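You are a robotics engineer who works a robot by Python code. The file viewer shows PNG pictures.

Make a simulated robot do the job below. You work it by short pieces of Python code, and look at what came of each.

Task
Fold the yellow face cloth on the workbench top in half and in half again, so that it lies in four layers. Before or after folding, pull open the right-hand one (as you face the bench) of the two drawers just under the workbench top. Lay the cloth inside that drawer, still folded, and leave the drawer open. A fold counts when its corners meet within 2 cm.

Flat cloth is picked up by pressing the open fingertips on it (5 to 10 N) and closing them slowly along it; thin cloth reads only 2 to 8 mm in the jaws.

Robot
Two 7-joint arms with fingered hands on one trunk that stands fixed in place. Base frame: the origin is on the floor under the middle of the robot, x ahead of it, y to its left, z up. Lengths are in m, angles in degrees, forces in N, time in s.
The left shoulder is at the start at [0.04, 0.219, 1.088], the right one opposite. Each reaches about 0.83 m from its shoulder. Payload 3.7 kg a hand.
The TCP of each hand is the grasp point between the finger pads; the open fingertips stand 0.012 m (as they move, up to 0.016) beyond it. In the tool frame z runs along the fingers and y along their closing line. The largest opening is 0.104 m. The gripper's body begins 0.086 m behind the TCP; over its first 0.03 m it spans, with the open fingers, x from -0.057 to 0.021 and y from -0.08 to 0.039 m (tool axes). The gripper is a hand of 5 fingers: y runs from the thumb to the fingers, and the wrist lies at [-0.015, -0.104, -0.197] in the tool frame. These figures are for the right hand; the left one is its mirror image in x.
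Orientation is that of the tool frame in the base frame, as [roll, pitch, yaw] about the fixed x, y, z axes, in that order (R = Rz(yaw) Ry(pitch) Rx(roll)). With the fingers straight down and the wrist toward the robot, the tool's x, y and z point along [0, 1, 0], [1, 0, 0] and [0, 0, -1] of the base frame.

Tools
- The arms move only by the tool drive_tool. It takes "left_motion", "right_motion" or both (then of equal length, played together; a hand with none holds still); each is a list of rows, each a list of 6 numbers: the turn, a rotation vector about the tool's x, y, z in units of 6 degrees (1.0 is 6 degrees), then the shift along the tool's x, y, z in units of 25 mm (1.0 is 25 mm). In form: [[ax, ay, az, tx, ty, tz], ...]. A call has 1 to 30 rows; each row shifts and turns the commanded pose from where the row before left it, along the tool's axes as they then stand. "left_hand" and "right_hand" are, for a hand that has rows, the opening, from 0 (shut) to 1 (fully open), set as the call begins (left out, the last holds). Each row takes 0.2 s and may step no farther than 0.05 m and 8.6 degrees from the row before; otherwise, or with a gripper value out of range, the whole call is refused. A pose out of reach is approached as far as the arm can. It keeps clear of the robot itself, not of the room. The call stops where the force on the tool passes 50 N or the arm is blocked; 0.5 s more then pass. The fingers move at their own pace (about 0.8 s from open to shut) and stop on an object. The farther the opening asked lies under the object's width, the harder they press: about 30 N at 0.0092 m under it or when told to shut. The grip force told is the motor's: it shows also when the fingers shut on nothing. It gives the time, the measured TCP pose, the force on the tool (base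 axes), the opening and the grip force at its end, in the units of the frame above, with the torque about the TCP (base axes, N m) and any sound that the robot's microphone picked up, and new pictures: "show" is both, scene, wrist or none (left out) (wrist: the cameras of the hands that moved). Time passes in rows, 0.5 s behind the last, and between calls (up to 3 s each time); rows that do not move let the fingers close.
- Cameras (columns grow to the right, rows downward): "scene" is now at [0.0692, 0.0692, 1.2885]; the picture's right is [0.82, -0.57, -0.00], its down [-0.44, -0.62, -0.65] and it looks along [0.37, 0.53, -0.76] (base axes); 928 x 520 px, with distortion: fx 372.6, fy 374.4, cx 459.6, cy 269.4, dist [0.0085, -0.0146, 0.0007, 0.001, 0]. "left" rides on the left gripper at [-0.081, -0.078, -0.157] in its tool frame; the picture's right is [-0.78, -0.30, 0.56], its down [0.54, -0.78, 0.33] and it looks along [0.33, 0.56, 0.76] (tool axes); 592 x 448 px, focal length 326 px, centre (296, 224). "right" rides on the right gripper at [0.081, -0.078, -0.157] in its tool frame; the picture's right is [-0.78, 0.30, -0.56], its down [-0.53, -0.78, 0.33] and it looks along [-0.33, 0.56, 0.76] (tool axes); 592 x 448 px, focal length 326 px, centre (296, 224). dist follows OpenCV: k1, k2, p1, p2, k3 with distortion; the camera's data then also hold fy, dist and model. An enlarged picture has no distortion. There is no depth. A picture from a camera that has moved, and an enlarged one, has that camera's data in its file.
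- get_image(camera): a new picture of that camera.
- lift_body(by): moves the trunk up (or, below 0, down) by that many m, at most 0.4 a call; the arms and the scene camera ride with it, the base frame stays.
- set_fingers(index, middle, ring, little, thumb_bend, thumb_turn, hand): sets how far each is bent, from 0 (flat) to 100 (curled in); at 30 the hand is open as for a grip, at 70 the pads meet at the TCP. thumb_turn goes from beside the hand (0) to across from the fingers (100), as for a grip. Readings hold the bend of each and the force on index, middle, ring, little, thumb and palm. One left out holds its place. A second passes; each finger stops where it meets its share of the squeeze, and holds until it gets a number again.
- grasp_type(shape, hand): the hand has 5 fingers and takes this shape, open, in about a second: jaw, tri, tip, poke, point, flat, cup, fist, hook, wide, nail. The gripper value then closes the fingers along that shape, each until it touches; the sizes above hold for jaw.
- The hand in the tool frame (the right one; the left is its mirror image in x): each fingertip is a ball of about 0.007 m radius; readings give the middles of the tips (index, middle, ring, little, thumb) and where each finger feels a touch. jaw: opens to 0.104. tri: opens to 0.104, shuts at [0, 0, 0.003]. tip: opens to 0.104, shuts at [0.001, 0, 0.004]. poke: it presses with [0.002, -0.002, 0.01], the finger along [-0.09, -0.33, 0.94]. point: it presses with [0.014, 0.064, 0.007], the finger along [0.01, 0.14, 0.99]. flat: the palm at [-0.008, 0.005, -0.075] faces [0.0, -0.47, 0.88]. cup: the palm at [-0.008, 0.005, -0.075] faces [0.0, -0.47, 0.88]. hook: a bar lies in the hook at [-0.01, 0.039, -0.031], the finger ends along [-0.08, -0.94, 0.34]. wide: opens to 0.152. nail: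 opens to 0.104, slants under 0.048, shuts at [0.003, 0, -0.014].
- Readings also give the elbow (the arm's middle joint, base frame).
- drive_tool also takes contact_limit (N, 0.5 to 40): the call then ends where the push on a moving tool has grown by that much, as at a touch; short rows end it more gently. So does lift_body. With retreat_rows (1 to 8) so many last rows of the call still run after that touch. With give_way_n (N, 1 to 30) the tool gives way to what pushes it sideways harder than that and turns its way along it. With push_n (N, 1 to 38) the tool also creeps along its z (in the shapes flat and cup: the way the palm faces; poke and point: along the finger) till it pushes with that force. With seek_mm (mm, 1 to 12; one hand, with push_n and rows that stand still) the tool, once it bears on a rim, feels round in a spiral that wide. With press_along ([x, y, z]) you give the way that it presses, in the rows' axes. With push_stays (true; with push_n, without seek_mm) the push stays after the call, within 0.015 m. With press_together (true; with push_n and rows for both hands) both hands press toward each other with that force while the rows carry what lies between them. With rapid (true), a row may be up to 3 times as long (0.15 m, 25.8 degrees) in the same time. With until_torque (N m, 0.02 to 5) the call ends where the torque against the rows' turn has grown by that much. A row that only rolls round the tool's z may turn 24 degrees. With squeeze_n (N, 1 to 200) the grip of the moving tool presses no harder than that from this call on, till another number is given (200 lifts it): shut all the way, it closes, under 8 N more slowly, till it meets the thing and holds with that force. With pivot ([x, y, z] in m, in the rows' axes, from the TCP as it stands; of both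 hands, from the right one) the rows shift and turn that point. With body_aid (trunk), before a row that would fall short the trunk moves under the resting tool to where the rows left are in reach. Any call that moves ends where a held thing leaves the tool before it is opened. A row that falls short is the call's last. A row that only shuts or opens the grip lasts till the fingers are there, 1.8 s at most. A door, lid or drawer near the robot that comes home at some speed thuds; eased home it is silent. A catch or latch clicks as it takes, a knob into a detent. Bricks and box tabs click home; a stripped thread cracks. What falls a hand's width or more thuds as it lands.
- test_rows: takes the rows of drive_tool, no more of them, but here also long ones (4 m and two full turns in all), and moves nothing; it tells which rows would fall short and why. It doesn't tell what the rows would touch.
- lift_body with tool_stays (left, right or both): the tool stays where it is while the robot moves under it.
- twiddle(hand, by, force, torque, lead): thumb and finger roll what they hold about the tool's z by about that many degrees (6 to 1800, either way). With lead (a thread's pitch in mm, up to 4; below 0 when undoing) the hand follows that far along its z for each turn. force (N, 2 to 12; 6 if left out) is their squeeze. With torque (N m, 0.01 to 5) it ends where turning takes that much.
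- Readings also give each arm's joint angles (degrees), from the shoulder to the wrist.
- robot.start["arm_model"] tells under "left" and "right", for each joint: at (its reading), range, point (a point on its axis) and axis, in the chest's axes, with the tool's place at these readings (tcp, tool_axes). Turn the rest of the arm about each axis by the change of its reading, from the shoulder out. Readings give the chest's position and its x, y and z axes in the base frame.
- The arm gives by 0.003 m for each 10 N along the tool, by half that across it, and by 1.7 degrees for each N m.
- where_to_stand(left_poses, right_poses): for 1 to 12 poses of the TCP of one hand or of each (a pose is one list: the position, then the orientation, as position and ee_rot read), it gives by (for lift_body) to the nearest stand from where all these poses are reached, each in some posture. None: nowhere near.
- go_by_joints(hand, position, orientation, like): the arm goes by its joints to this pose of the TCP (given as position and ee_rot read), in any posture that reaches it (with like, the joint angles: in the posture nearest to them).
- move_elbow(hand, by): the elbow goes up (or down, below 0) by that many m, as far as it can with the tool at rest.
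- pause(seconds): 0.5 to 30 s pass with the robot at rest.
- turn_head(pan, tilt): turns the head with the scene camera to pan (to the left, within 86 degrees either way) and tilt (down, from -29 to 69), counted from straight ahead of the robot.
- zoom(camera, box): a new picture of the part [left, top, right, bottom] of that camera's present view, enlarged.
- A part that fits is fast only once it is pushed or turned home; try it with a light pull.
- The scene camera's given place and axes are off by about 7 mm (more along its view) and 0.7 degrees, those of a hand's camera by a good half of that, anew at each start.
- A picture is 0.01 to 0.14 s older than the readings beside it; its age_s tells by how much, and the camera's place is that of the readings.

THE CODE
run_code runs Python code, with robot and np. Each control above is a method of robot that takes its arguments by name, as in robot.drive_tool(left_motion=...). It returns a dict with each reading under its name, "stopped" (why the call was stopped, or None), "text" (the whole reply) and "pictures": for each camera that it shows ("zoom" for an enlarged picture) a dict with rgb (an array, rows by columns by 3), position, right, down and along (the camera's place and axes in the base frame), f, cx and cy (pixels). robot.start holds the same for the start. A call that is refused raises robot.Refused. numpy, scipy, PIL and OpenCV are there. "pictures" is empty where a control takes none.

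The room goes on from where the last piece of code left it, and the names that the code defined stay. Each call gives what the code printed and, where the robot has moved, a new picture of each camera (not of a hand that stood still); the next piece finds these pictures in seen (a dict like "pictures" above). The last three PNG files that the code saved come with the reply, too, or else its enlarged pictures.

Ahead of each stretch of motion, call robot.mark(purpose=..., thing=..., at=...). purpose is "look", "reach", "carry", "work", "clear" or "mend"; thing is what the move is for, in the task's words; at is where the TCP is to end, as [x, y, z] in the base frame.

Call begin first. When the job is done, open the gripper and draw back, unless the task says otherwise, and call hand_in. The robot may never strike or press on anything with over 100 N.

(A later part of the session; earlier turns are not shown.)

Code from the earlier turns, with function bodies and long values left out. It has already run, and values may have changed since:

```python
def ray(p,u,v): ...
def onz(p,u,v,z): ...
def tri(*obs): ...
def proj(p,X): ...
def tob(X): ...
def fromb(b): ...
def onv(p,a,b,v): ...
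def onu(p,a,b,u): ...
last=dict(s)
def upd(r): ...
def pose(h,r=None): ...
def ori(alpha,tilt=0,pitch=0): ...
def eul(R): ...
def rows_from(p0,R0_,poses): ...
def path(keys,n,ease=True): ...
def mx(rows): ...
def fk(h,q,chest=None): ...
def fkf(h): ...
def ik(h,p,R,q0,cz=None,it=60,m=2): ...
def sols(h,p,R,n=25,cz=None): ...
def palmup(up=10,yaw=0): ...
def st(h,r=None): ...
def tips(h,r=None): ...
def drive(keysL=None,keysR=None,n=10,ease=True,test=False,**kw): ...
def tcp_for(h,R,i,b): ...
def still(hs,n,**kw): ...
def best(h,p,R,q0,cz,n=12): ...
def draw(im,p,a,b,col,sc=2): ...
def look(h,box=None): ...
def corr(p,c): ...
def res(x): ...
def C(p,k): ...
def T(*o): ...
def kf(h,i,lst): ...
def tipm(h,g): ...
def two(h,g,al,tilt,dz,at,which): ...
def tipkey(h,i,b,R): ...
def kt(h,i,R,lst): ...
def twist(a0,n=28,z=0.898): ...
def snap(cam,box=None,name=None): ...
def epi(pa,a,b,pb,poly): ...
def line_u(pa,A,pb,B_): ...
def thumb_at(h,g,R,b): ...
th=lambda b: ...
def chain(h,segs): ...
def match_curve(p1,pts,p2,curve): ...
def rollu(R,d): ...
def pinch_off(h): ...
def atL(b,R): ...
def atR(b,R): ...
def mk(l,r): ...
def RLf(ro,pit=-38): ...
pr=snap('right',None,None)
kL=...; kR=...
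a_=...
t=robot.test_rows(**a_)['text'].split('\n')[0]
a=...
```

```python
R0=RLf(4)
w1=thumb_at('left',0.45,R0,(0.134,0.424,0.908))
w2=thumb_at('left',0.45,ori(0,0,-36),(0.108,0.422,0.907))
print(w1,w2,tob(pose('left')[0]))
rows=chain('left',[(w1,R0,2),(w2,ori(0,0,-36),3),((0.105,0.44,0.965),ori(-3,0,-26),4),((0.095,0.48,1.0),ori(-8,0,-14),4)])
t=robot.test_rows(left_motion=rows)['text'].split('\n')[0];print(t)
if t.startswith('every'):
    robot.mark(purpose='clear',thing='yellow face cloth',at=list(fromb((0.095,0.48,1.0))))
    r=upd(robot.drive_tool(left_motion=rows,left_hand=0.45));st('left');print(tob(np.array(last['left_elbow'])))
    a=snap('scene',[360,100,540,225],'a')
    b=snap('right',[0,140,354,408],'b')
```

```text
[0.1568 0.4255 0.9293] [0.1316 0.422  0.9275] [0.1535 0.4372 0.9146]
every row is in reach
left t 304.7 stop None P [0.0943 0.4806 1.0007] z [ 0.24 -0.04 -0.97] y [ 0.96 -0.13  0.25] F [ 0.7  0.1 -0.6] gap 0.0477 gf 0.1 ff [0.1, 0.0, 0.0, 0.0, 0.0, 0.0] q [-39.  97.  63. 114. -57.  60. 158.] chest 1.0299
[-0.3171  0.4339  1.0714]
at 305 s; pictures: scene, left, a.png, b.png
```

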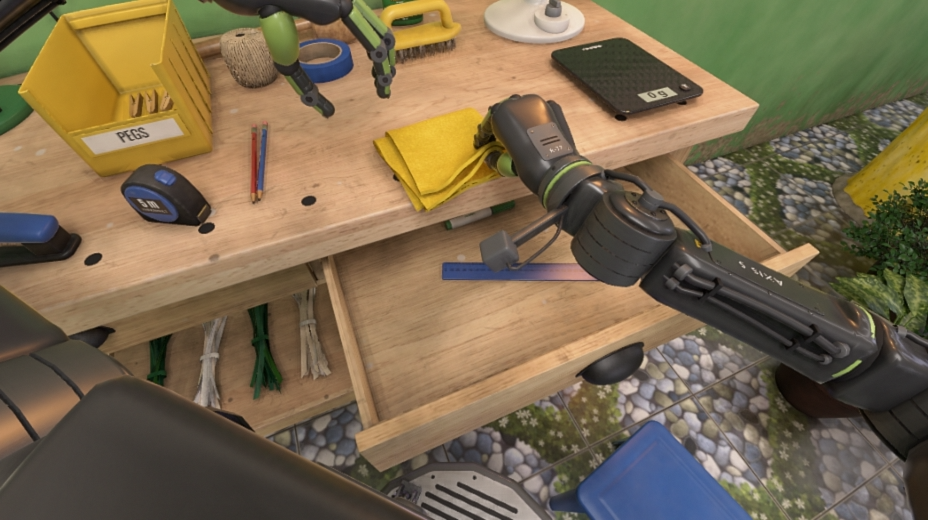

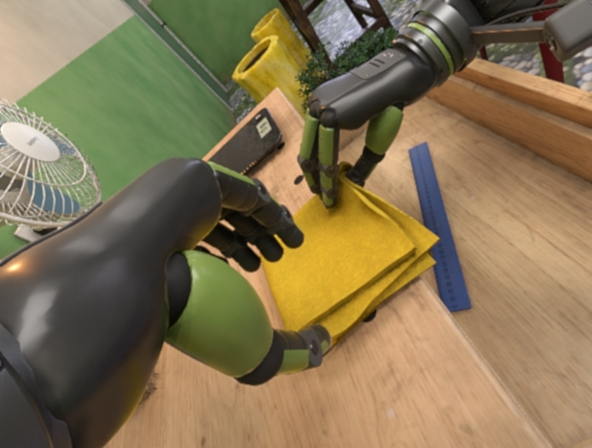

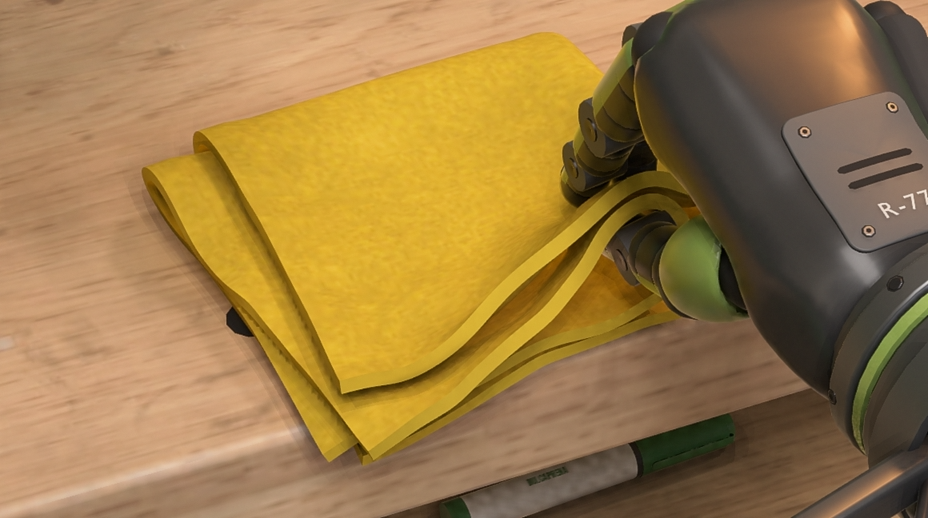

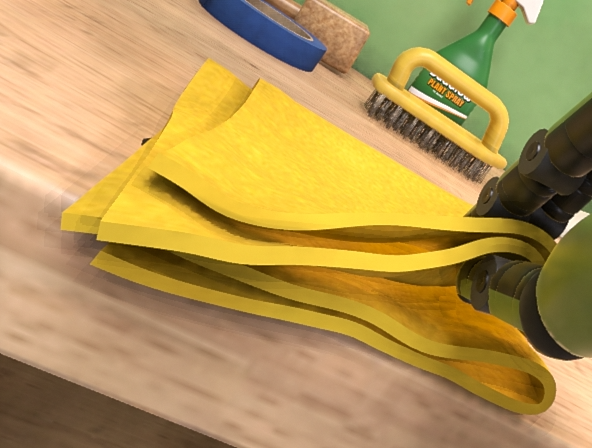

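```python
def pairs(P):
    ks=list(P)
    for k in ks: print(k,P[k].round(4))
    print(', '.join(f'{ks[i]}-{ks[j]} {100*np.linalg.norm((P[ks[i]]-P[ks[j]])[:2]):.1f}/{100*np.linalg.norm(P[ks[i]]-P[ks[j]]):.1f}' for i in range(len(ks)) for j in range(i+1,len(ks))))
P=dict(Bb=T((a,341,386),(b,152,160))[0],Tb=T((a,373,454),(b,99,231))[0],Ta=T((a,330,457),(b,62,221))[0],Ba=T((a,365,460),(b,95,258))[0]);pairs(P)
c=snap('left',[330,170,490,330],'c')
```

```text
Bb [0.1376 0.4168 0.9026]
Tb [0.1397 0.3975 0.8924]
Ta [0.1303 0.4102 0.8832]
Ba [0.1403 0.4083 0.8799]
Bb-Tb 1.9/2.2, Bb-Ta 1.0/2.2, Bb-Ba 0.9/2.4, Tb-Ta 1.6/1.8, Tb-Ba 1.1/1.7, Ta-Ba 1.0/1.1
at 305 s; pictures: c.png
```

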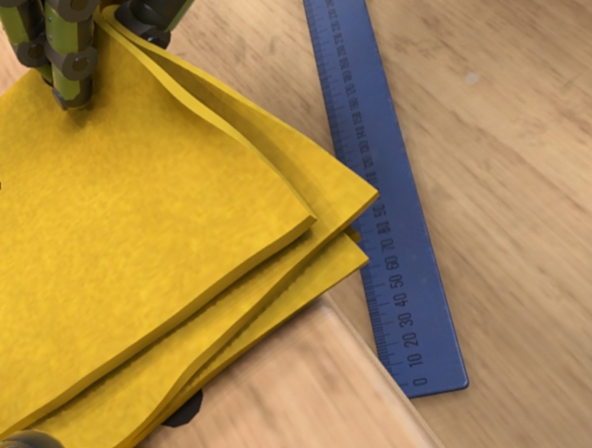

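```python
print('Tb edge');match_curve(a,[(400,433),(450,398),(500,358),(550,305),(590,245)],b,[(99,231),(160,241),(240,257),(330,257),(400,263),(450,252),(490,245),(520,252)])
print('Bb edge');match_curve(a,[(390,378),(440,355),(500,295),(550,250),(600,205)],b,[(152,160),(200,195),(250,222),(320,225),(390,220),(460,224),(510,227),(550,245)])
print('Ta edge');match_curve(a,[(480,385),(530,355),(600,328),(650,303)],b,[(190,256),(260,280),(330,303),(400,338),(450,352),(500,352),(535,365)])
print('Ba edge');match_curve(a,[(420,433),(470,405),(530,367),(600,338),(660,317)],b,[(95,258),(150,285),(230,310),(330,325),(400,355),(460,385),(520,408),(545,402)])
print('far B',tob(onz(a,198,133,0.90)),'far T',tob(onz(a,146,172,0.893)),'far right',tob(onz(a,555,33,0.90)))
```

```text
Tb edge
(400, 433) [0.1498 0.4019 0.8936] 0.0001
(450, 398) [0.1671 0.4061 0.8973] 0.0001
(500, 358) [0.1831 0.4067 0.9066] 0.0001
(550, 305) [0.2032 0.4165 0.912 ] 0.0
(590, 245) [0.2199 0.426  0.9216] 0.0
Bb edge
(390, 378) [0.1534 0.4187 0.8993] 0.0
(440, 355) [0.1691 0.4189 0.9025] 0.0001
(500, 295) [0.1904 0.4239 0.9141] 0.0
(550, 250) [0.2075 0.427  0.9227] 0.0
(600, 205) [0.2251 0.4313 0.9303] 0.0
Ta edge
(480, 385) [0.1804 0.4157 0.8897] 0.0
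(530, 355) [0.2007 0.4249 0.8871] 0.0001
(600, 328) [0.2259 0.4276 0.8874] 0.0
(650, 303) [0.2408 0.4242 0.8951] 0.0
Ba edge
(420, 433) [0.1618 0.4191 0.874 ] 0.0
(470, 405) [0.1798 0.4223 0.8763] 0.0001
(530, 367) [0.202  0.4271 0.8801] 0.0
(600, 338) [0.2289 0.4327 0.8783] 0.0001
(660, 317) [0.2519 0.436  0.8769] 0.0
far B [0.1357 0.5562 0.9   ] far T [0.1152 0.552  0.893 ] far right [0.2717 0.5658 0.9   ]
at 305 s; pictures: none, as the robot has not moved
```

```python
RLa=ori(-4,0,-46)
pre=thumb_at('left',0.55,RLa,(0.123,0.395,0.886))
g1=thumb_at('left',0.55,RLa,(0.153,0.3995,0.876))
kL=[(0.55,(0.128,0.415,0.955),ori(-5,0,-34)),(1,pre,RLa)]
pL,QL=pose('left')
ps_=path([(0,pL,QL)]+[(t,fromb(b_),R) for t,b_,R in kL],10,True)
ps2=path([(0,fromb(pre),RLa),(1,fromb(g1),RLa)],3,False)
rows=rows_from(pL,QL,ps_+ps2);print(pre,g1,mx(rows))
print(robot.test_rows(left_motion=rows)['text'].split('\n')[0])
qq=np.array(last['left_joint angles'],float)
for p_,R_ in ps_+ps2:
    qq,e,Pj=ik('left',p_,R_,qq,m=0);print('  ',tob(p_).round(3),round(e,4),qq.round(),tob(Pj[3]).round(3),tob(Pj[5]).round(3))
```

```text
[0.1462 0.3934 0.9138] [0.1762 0.3979 0.9038] (np.float64(4.5), np.float64(0.018))
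every row is in reach
   [0.099 0.471 0.996] 0.0 [-40.  95.  62. 117. -57.  57. 158.] [-0.322  0.431  1.061] [-0.054  0.506  1.155]
   [0.105 0.458 0.989] 0.0 [-41.  93.  62. 121. -59.  52. 160.] [-0.329  0.427  1.051] [-0.057  0.493  1.139]
   [0.112 0.444 0.98 ] 0.0 [-42.  90.  61. 126. -61.  47. 161.] [-0.337  0.421  1.039] [-0.06   0.478  1.119]
   [0.119 0.43  0.97 ] 0.0 [-43.  87.  59. 130. -64.  40. 162.] [-0.344  0.414  1.026] [-0.063  0.464  1.096]
   [0.125 0.419 0.959] 0.0 [-45.  85.  57. 134. -67.  33. 161.] [-0.351  0.407  1.015] [-0.066  0.451  1.071]
   [0.132 0.41  0.948] 0.0 [-47.  84.  54. 136. -69.  26. 160.] [-0.355  0.402  1.009] [-0.067  0.442  1.047]
   [0.137 0.404 0.938] 0.0001 [-49.  83.  50. 138. -70.  19. 157.] [-0.357  0.4    1.006] [-0.066  0.435  1.025]
   [0.142 0.398 0.928] 0.0001 [-50.  83.  46. 138. -68.  13. 151.] [-0.358  0.399  1.004] [-0.066  0.429  1.005]
   [0.145 0.395 0.92 ] 0.0001 [-48.  82.  40. 139. -62.   9. 142.] [-0.358  0.398  0.999] [-0.066  0.425  0.988]
   [0.146 0.393 0.914] 0.0001 [-41.  81.  31. 139. -56.   8. 133.] [-0.359  0.396  0.989] [-0.067  0.423  0.976]
   [0.156 0.395 0.91 ] 0.0001 [-32.  84.  20. 138. -52.   4. 129.] [-0.349  0.408  0.998] [-0.057  0.425  0.972]
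   [0.166 0.396 0.907] 0.0001 [ -8.  86.  -5. 137. -49.   2. 126.] [-0.338  0.418  1.002] [-0.047  0.426  0.969]
   [0.176 0.398 0.904] 0.0002 [ 26.  85. -39. 135. -54.   0. 132.] [-0.328  0.427  1.004] [-0.037  0.428  0.965]
at 305 s; pictures: scene
```

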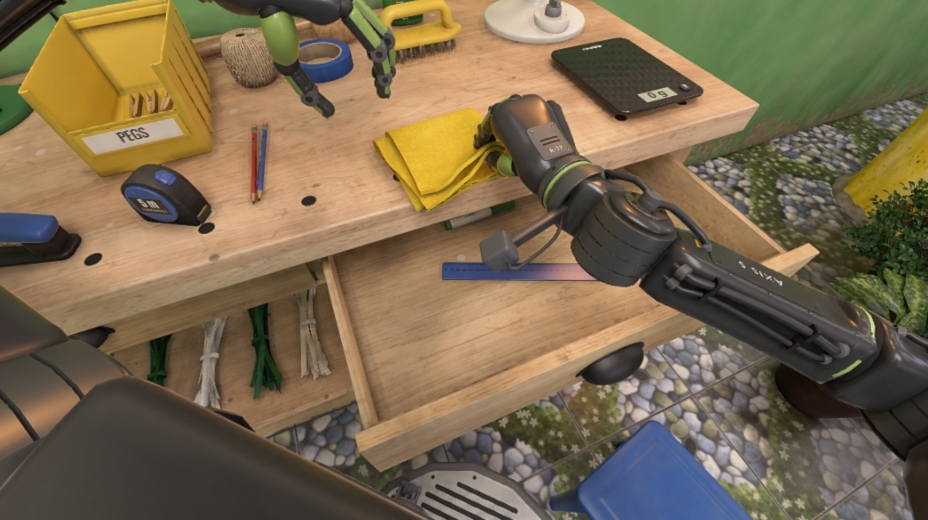

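```python
robot.mark(purpose='reach',thing='yellow face cloth',at=list(fromb(g1)))
r=upd(robot.drive_tool(left_motion=rows_from(pL,QL,ps_),left_hand=0.55));st('left');print([l for l in r['text'].split('\n') if 'reach' in l],tob(np.array(last['left_elbow'])),tips('left')[4])
g1=tcp_for('left',RLa,4,(0.152,0.3995,0.876))
g2=tcp_for('left',RLa,4,(0.152,0.402,0.890))
g3=tcp_for('left',RLa,4,(0.152,0.406,0.898))
rows=chain('left',[(g1,RLa,4),(g2,RLa,2),(g3,RLa,2)])
t=robot.test_rows(left_motion=rows)['text'].split('\n')[0];print(t)
if t.startswith('every') and last['left_elbow'][2]>0.975:
    r=upd(robot.drive_tool(left_motion=rows,contact_limit=4));st('left');print([l for l in r['text'].split('\n') if 'reach' in l],tob(np.array(last['left_elbow'])),tips('left'))
a=snap('scene',[380,110,540,220],'a')
b=snap('right',[0,140,354,408],'b')
c=snap('left',[200,200,420,420],'c')
```

```text
left t 307.1 stop None P [0.1471 0.393  0.914 ] z [ 0.72 -0.05 -0.7 ] y [ 0.69 -0.05  0.72] F [ 0.4 -0.3  0.6] gap 0.0562 gf 0.1 ff [0.0, 0.1, 0.1, 0.1, 0.0, 0.0] q [-40.  81.  28. 139. -57.   6. 133.] chest 1.0354
[] [-0.3545  0.3987  0.9959] [0.1236 0.3939 0.8846]
every row is in reach
left t 309.9 stop None P [0.1763 0.4052 0.9261] z [ 0.72 -0.06 -0.69] y [ 0.69 -0.05  0.72] F [-0.1 -0.4  1.1] gap 0.0562 gf 0.0 ff [0.0, 0.0, 0.0, 0.0, 0.1, 0.0] q [ 42.  87. -52. 135. -58.   2. 139.] chest 1.0354
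[] [-0.3316  0.4289  1.0225] [[0.2031 0.3978 0.9487]
 [0.2055 0.4142 0.9483]
 [0.2036 0.4314 0.952 ]
 [0.1971 0.4464 0.9618]
 [0.1529 0.4062 0.8967]]
at 310 s; pictures: scene, left, a.png, b.png, c.png
```

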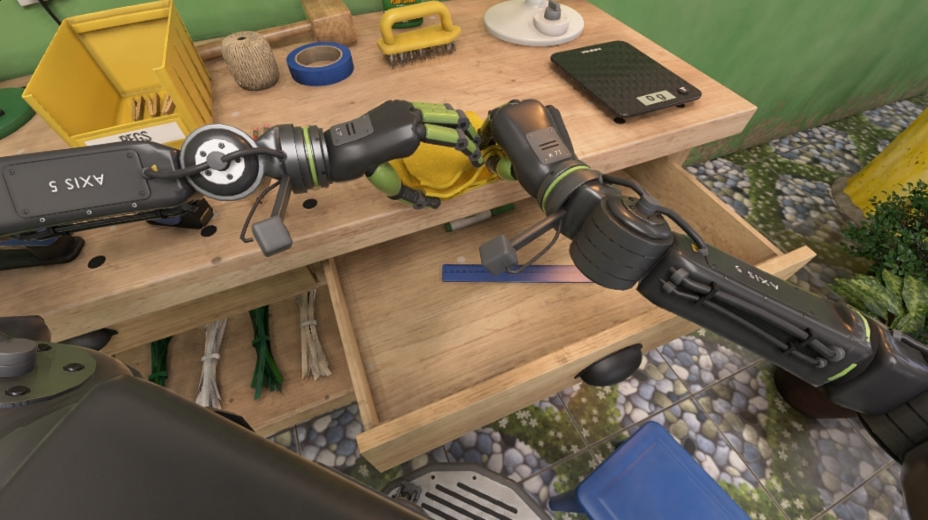

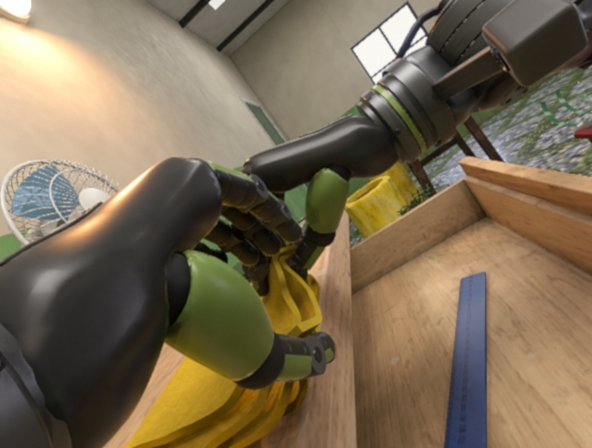

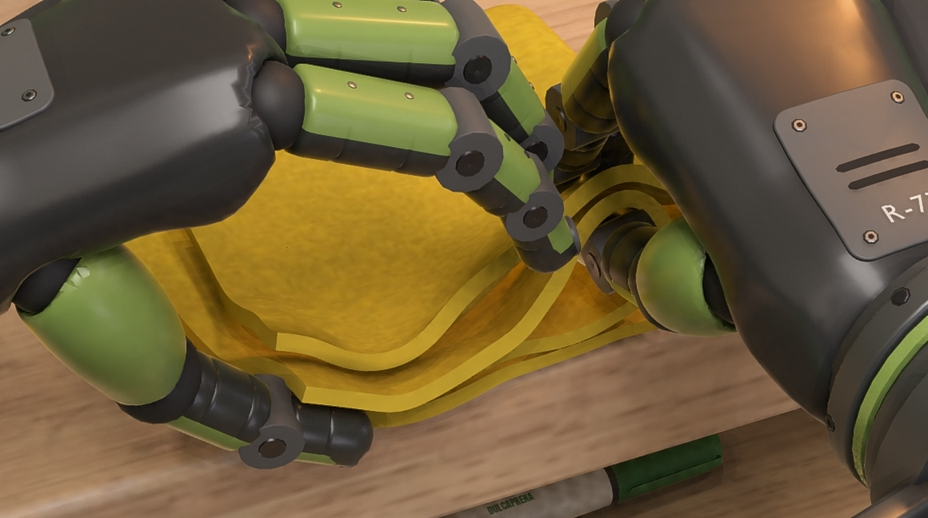

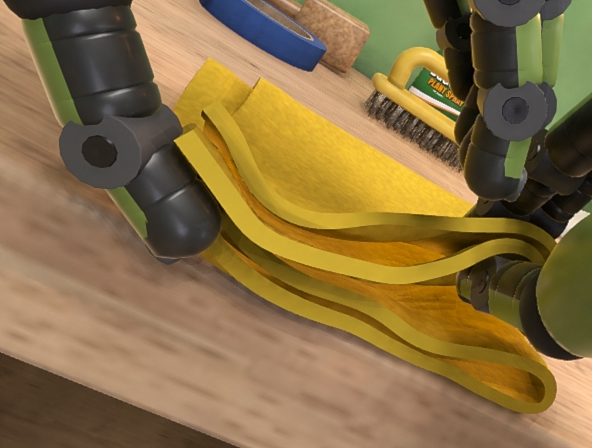

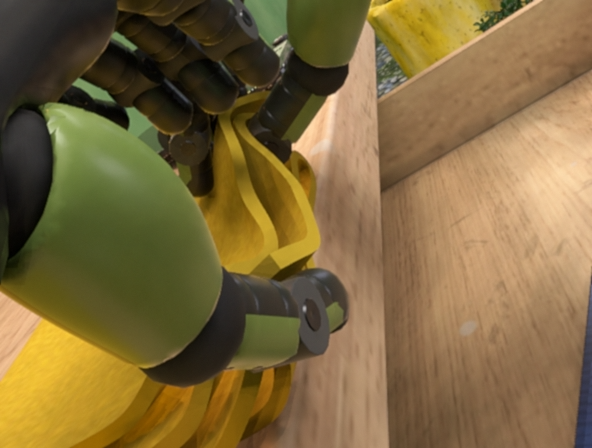

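```python
print('Tb',T((a,303,396),(b,185,134)),'Bb',T((a,277,342),(b,212,106)))
c=snap('left',[200,300,396,448],'c')
b2=snap('right',[60,180,220,300],'b2')
```

```text
Tb (array([0.1415, 0.4049, 0.9156]), [0.0001, 0.0001]) Bb (array([0.1408, 0.4219, 0.9191]), [0.0002, 0.0002])
at 310 s; pictures: c.png, b2.png
```

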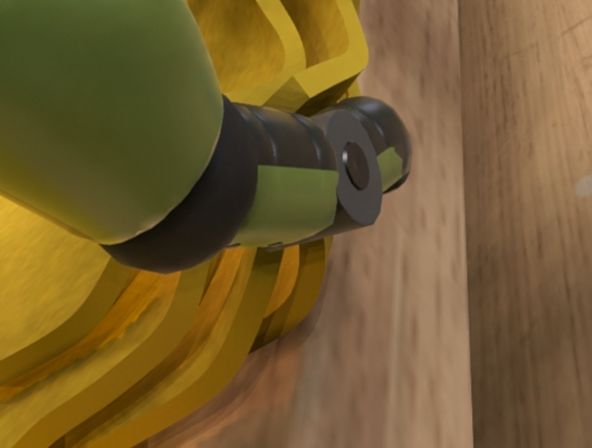

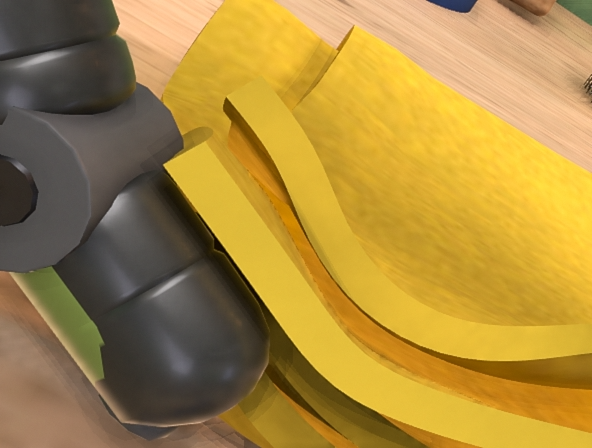

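```python
robot.mark(purpose='mend',thing='yellow face cloth',at=list(fromb((0.176,0.403,0.938))))
RLb=ori(0,0,-44)
g4=tcp_for('left',RLb,4,(0.153,0.4035,0.908))
rows=chain('left',[(g4,RLb,4)])
t=robot.test_rows(left_motion=rows)['text'].split('\n')[0];print(t)
if t.startswith('every'):
    r=upd(robot.drive_tool(left_motion=rows));st('left');print([l for l in r['text'].split('\n') if 'reach' in l],tob(np.array(last['left_elbow'])),tips('left')[4])
a=snap('scene',[380,110,540,220],'a')
b=snap('right',[0,140,354,408],'b')
c=snap('left',[170,240,420,448],'c')
```

```text
every row is in reach
left t 313.5 stop None P [0.1757 0.4038 0.937 ] z [ 0.7   0.   -0.72] y [ 0.72 -0.    0.7 ] F [-0.2 -0.2 -0.2] gap 0.0562 gf 0.0 ff [0.0, 0.0, 0.0, 0.0, 0.0, 0.0] q [ 102.   88. -109.  139.   28.   -8.   58.] chest 1.0319
[] [-0.3289  0.4294  1.0315] [0.1514 0.4032 0.9083]
at 314 s; pictures: scene, left, a.png, b.png, c.png
```

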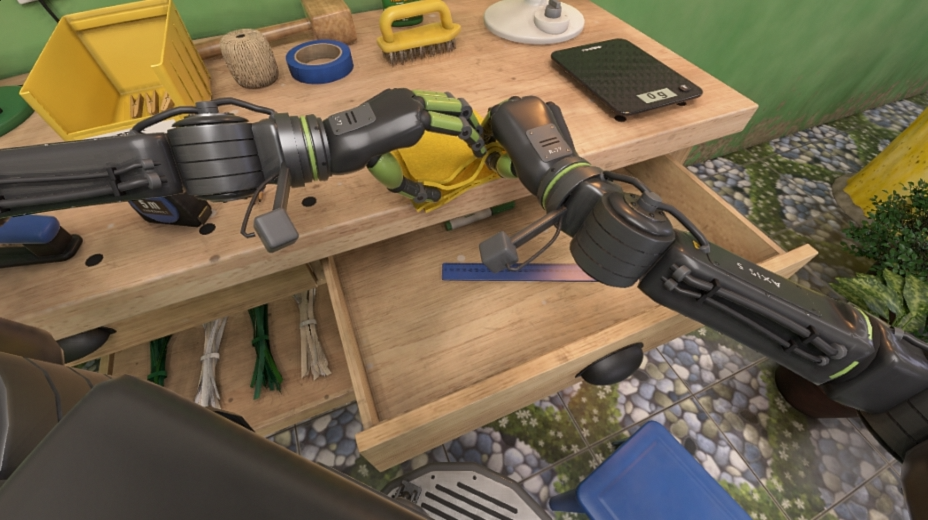

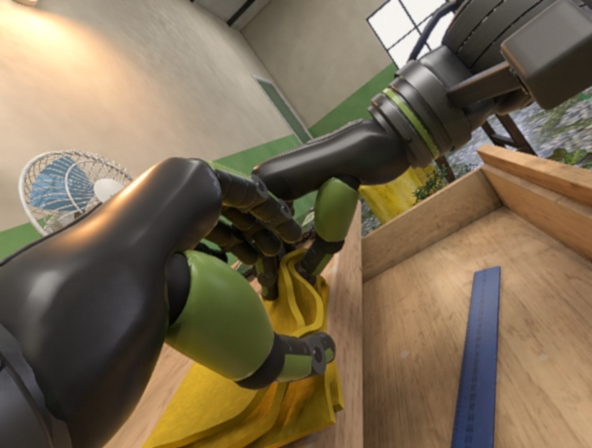

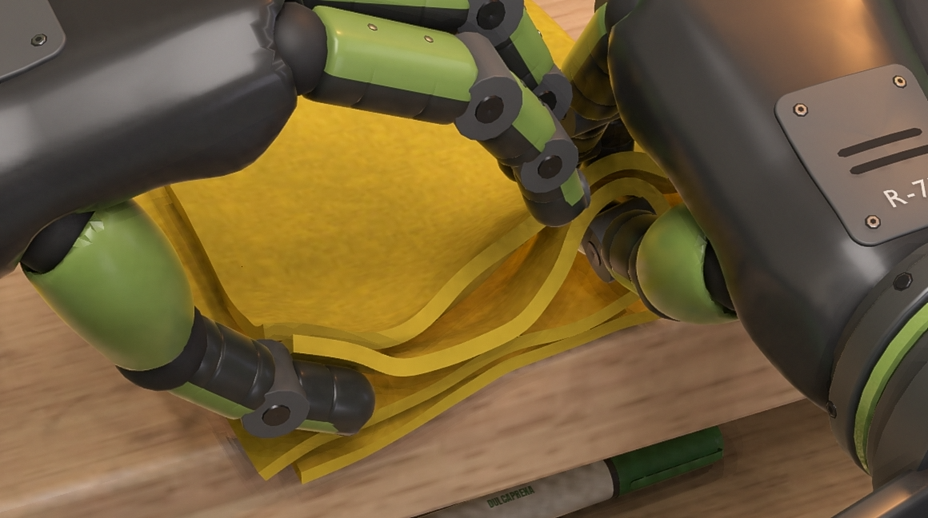

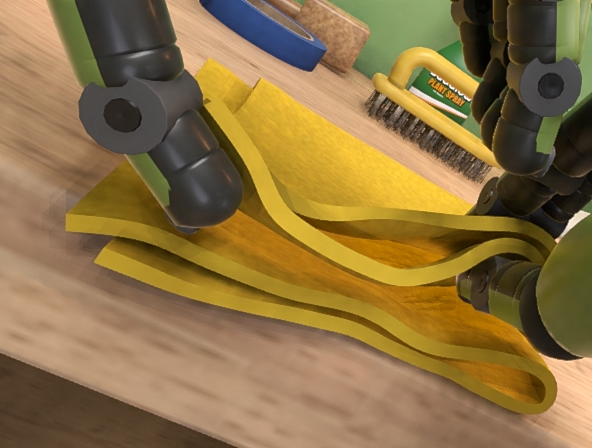

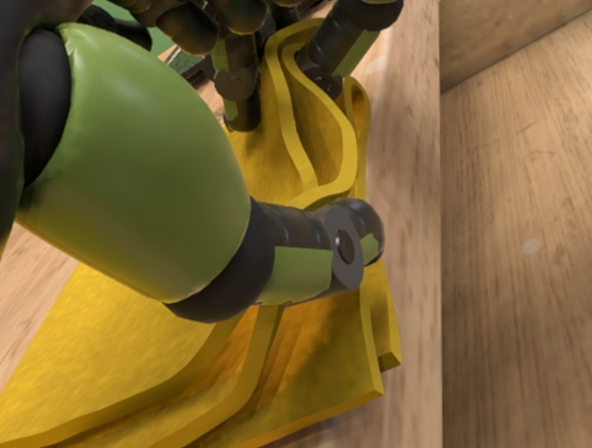

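```python
g5=tcp_for('left',RLb,4,(0.154,0.4095,0.901))
g6=tcp_for('left',RLb,4,(0.155,0.422,0.900))
rows=chain('left',[(g5,RLb,2),(g6,RLb,3)])
t=robot.test_rows(left_motion=rows)['text'].split('\n')[0];print(t)
if t.startswith('every'):
    r=upd(robot.drive_tool(left_motion=rows));st('left');print([l for l in r['text'].split('\n') if 'reach' in l],tob(np.array(last['left_elbow'])),tips('left')[4])
a=snap('scene',[380,110,540,220],'a')
b=snap('right',[0,140,354,408],'b')
c=snap('left',[170,240,420,448],'c')
```

```text
every row is in reach
left t 314.9 stop None P [0.1809 0.4218 0.9283] z [ 0.69  0.   -0.72] y [ 0.72 -0.    0.69] F [ 0.5 -0.2  0.2] gap 0.0562 gf 0.1 ff [0.1, 0.0, 0.0, 0.0, 0.1, 0.0] q [ 104.   86. -112.  135.   33.   -5.   52.] chest 1.0319
[] [-0.3233  0.4354  1.0351] [0.1564 0.4212 0.8999]
at 315 s; pictures: scene, left, a.png, b.png, c.png
```

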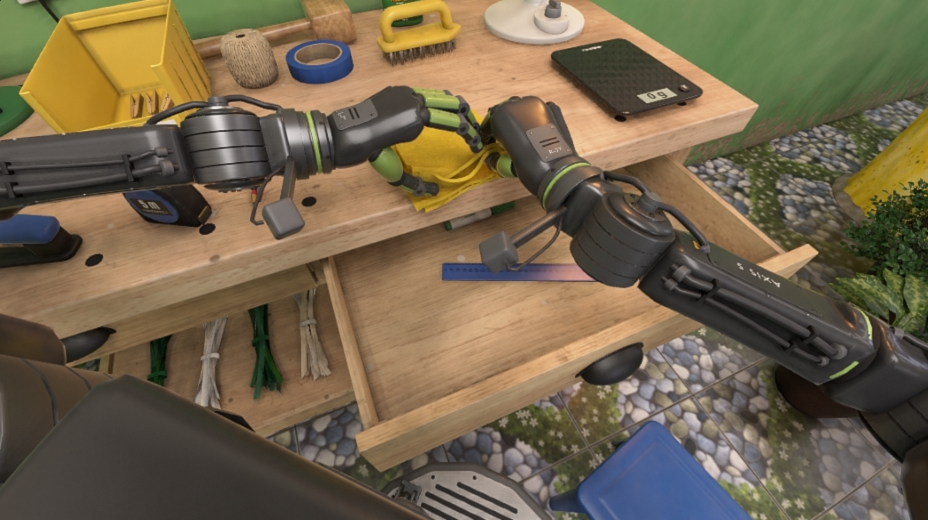

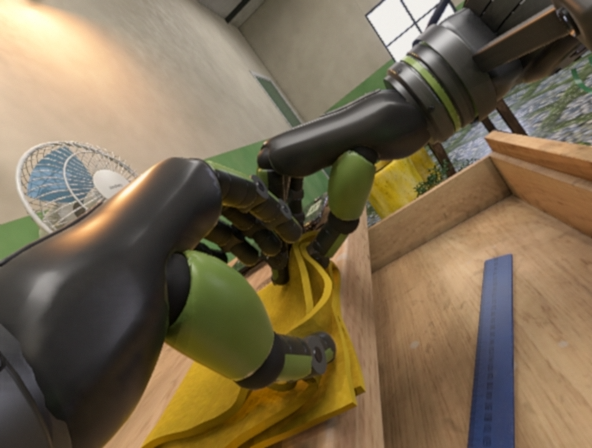

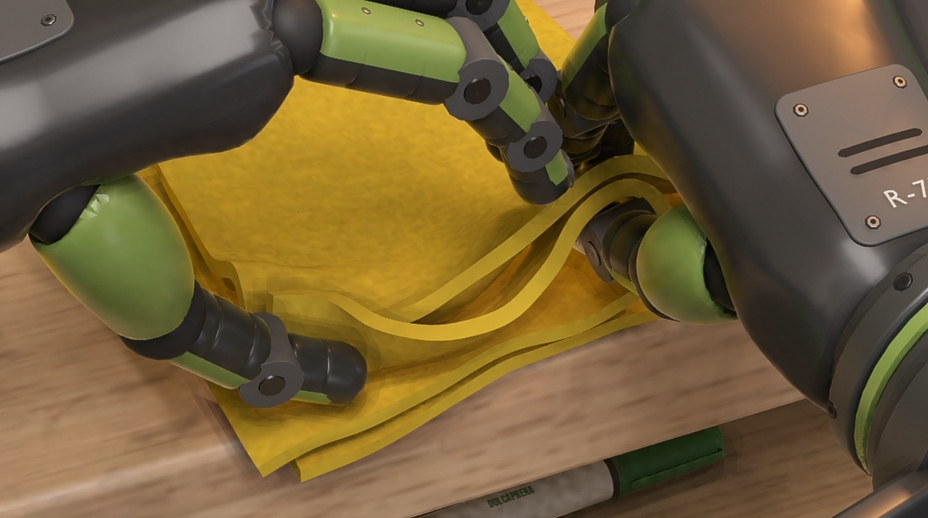

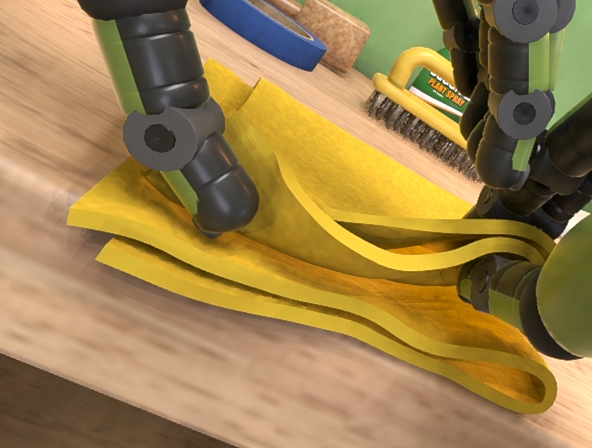

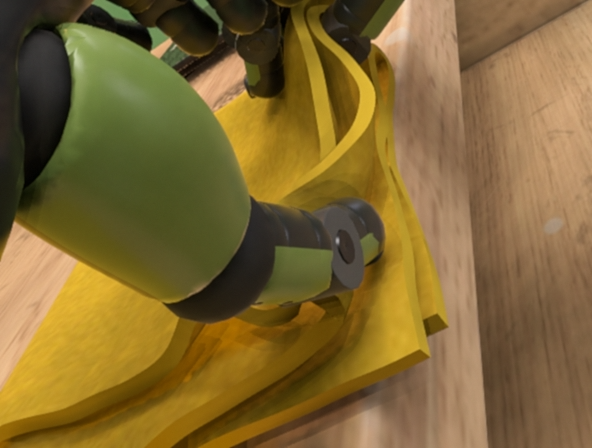

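```python
g7=tcp_for('left',RLb,4,(0.157,0.410,0.900))
rows=chain('left',[(g7,RLb,3)])
t=robot.test_rows(left_motion=rows)['text'].split('\n')[0];print(t)
if t.startswith('every'):
    r=upd(robot.drive_tool(left_motion=rows));st('left');print([l for l in r['text'].split('\n') if 'reach' in l],tob(np.array(last['left_elbow'])),tips('left')[4])
a=snap('scene',[380,110,540,220],'a')
b=snap('right',[0,140,354,408],'b')
c=snap('left',[170,240,420,448],'c')
```

```text
every row is in reach
left t 315.7 stop None P [0.1809 0.4109 0.9298] z [ 0.7  -0.   -0.72] y [0.72 0.   0.7 ] F [ 0.2  0.1 -0.3] gap 0.0563 gf 0.1 ff [0.0, 0.0, 0.0, 0.0, 0.0, 0.0] q [  96.   87. -105.  137.   21.   -6.   64.] chest 1.0319
[] [-0.3225  0.4371  1.0312] [0.1566 0.4101 0.9011]
at 316 s; pictures: scene, left, a.png, b.png, c.png
```

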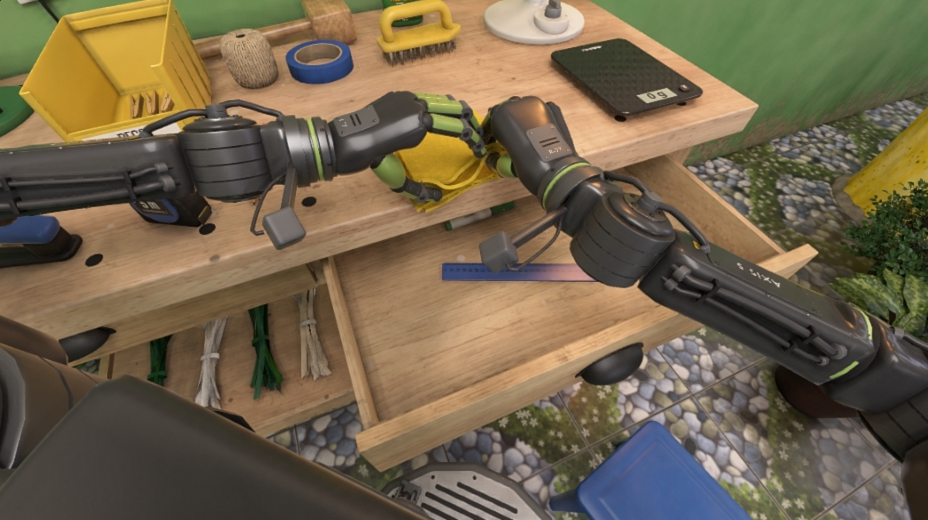

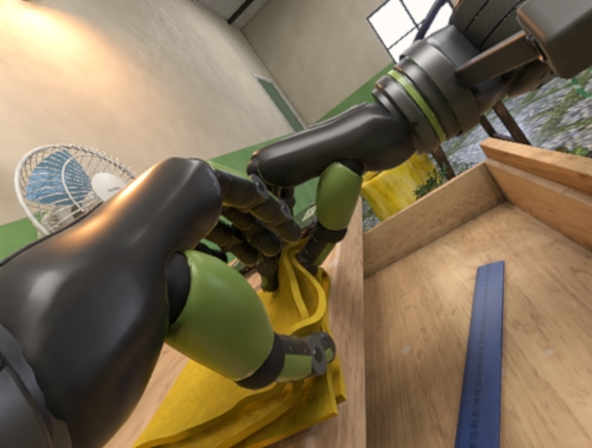

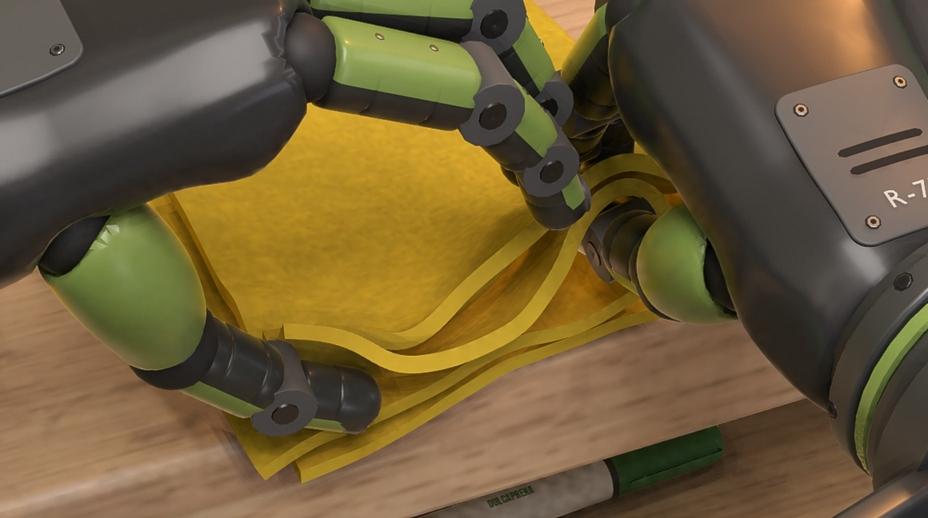

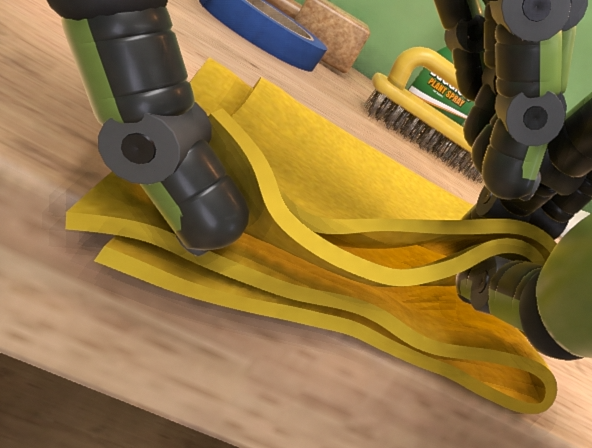

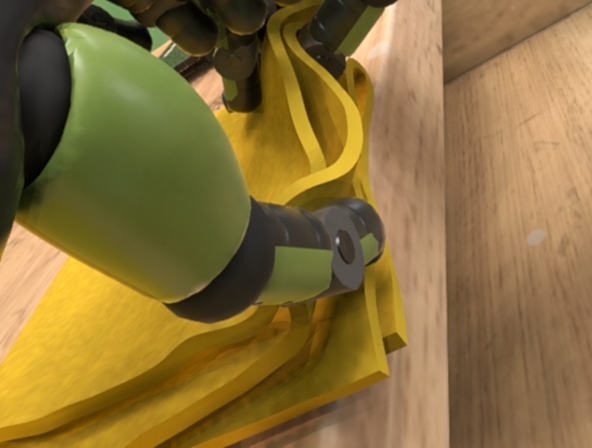

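```python
ok=None
for al,pit,ro in [(22,-35,30),(20,-32,32),(17,-33,36),(14,-33,38),(10,-33,40)]:
    Rn=rollu(ori(al,0,pit),ro)
    g=thumb_at('left',0.4,Rn,(0.153,0.414,0.906))
    rows=chain('left',[(g,Rn,7)])
    gs=thumb_at('left',0.0,Rn,(0.154,0.416,0.909))
    t=robot.test_rows(left_motion=chain('left',[(g,Rn,7),(gs,Rn,3)]))['text'].split('\n')[0]
    qq=np.array(last['left_joint angles'],float)
    for p_,R_ in path([(0,*pose('left')),(1,fromb(g),Rn)],7,False): qq,e,Pj=ik('left',p_,R_,qq,m=0)
    print(al,pit,ro,g.round(3),mx(rows),t[:90],qq.round(),tob(Pj[3]).round(3),tob(Pj[5]).round(3))
```

```text
22 -35 30 [0.173 0.43  0.918] (np.float64(5.6), np.float64(0.003)) every row is in reach [ 106.   84. -106.  135.   60.  -30.   66.] [-0.31   0.443  1.043] [-0.017  0.429  1.036]
20 -32 32 [0.174 0.43  0.917] (np.float64(5.9), np.float64(0.003)) every row is in reach [ 110.   82. -110.  132.   74.  -28.   55.] [-0.306  0.445  1.048] [-0.012  0.445  1.039]
17 -33 36 [0.174 0.43  0.917] (np.float64(6.1), np.float64(0.003)) every row is in reach [ 112.   83. -114.  130.   85.  -23.   44.] [-0.309  0.443  1.046] [-0.016  0.459  1.03 ]
14 -33 38 [0.175 0.429 0.917] (np.float64(6.1), np.float64(0.003)) every row is in reach [ 114.   83. -118.  127.   99.  -20.   31.] [-0.309  0.443  1.047] [-0.018  0.47   1.022]
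10 -33 40 [0.175 0.429 0.917] (np.float64(6.2), np.float64(0.003)) every row is in reach [ 116.   83. -122.  125.  121.  -17.    9.] [-0.308  0.444  1.048] [-0.02   0.483  1.013]
at 316 s; pictures: scene
```

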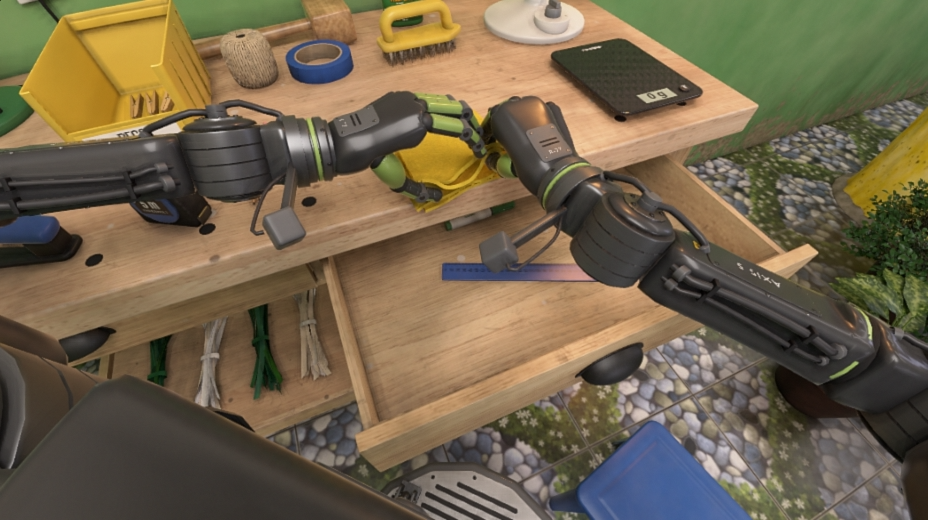

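```python
Rn=rollu(ori(22,0,-35),30)
g=thumb_at('left',0.42,Rn,(0.153,0.415,0.905))
r=upd(robot.drive_tool(left_motion=chain('left',[(g,Rn,7)]),left_hand=0.42));st('left');print([l for l in r['text'].split('\n') if 'reach' in l],tob(np.array(last['left_elbow'])),tips('left'))
a=snap('scene',[380,110,540,220],'a')
b=snap('right',[0,140,354,408],'b')
c=snap('left',[170,200,420,420],'c')
```

```text
left t 317.6 stop None P [0.1737 0.4316 0.918 ] z [ 0.53 -0.22 -0.82] y [0.76 0.56 0.34] F [ 0.2 -0.1  0.9] gap 0.0439 gf 0.2 ff [0.0, 0.0, 0.0, 0.1, 0.1, 0.0] q [ 104.   83. -104.  136.   60.  -30.   67.] chest 1.0319
[] [-0.3104  0.4442  1.0432] [[0.2004 0.4413 0.9277]
 [0.193  0.4555 0.9197]
 [0.1868 0.4702 0.9149]
 [0.1743 0.4856 0.9184]
 [0.1529 0.4146 0.9057]]
at 318 s; pictures: scene, left, a.png, b.png, c.png
```

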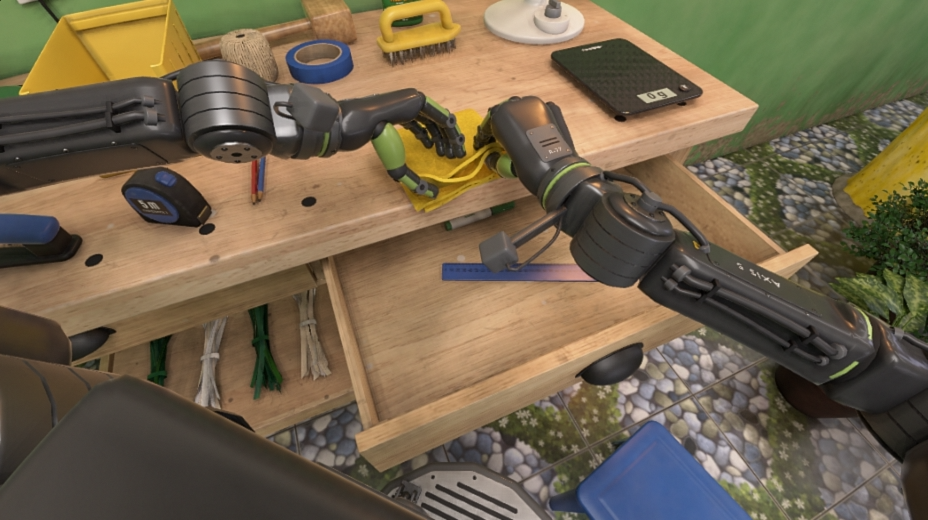

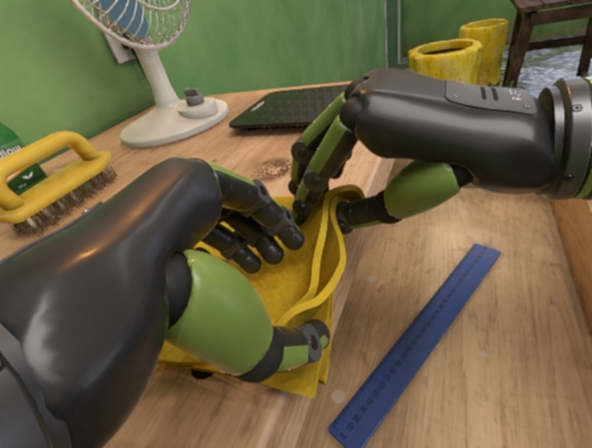

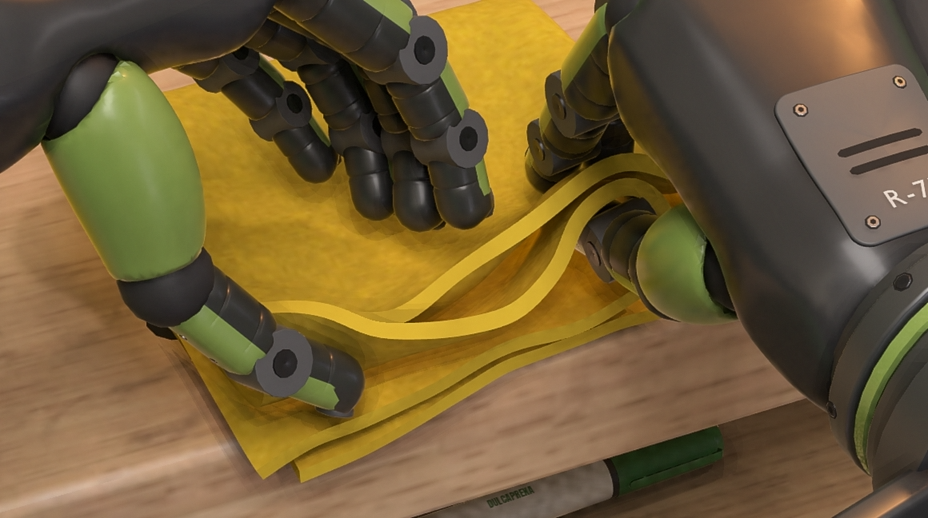

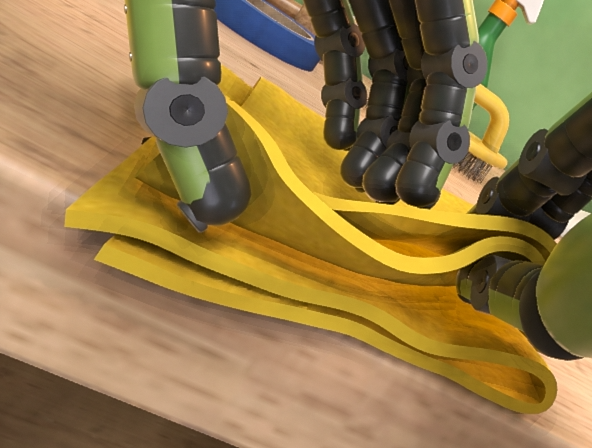

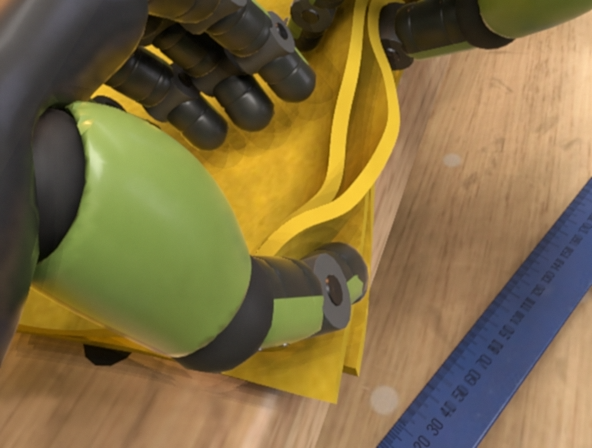

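```python
print('Tb top edge');match_curve(a,[(290,308),(330,310),(380,328)],b,[(228,100),(255,128),(280,165),(310,203),(350,237),(400,262)])
tg=(0.158,0.426,0.9125)
rows=chain('left',[(tg,Rn,4),(tg,Rn,3)])
r=upd(robot.drive_tool(left_motion=rows,left_hand=0,squeeze_n=7.5));st('left')
still(['left'],2,left_hand=0,squeeze_n=7.5)
print(tips('left'))
a=snap('scene',[380,110,540,220],'a')
b=snap('right',[0,140,354,408],'b')
c=snap('left',[170,200,420,420],'c')
```

```text
Tb top edge
(290, 308) [0.1474 0.4292 0.9188] 0.0
(330, 310) [0.158 0.43  0.914] 0.0
(380, 328) [0.1677 0.4198 0.9131] 0.0
left t 319.4 stop None P [0.1587 0.427  0.9128] z [ 0.53 -0.22 -0.82] y [0.76 0.55 0.35] F [2.3 0.7 2.1] gap 0.0014 gf 0.1 ff [0.1, 0.0, 0.0, 0.0, 0.0, 0.0] q [ 104.   87. -104.  138.   62.  -29.   63.] chest 1.0319
left t 320.4 stop None P [0.1587 0.4269 0.9129] z [ 0.53 -0.22 -0.82] y [0.76 0.55 0.35] F [2.1 1.1 2.1] gap 0.0001 gf 7.4 ff [0.0, 0.1, 0.0, 0.0, 0.0, 0.0] q [ 104.   87. -104.  138.   62.  -29.   63.] chest 1.0319
[[0.1655 0.4228 0.9134]
 [0.1597 0.4371 0.9039]
 [0.1517 0.4513 0.9003]
 [0.1383 0.4652 0.9031]
 [0.152  0.4196 0.9037]]
at 322 s; pictures: scene, left, a.png, b.png, c.png
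```

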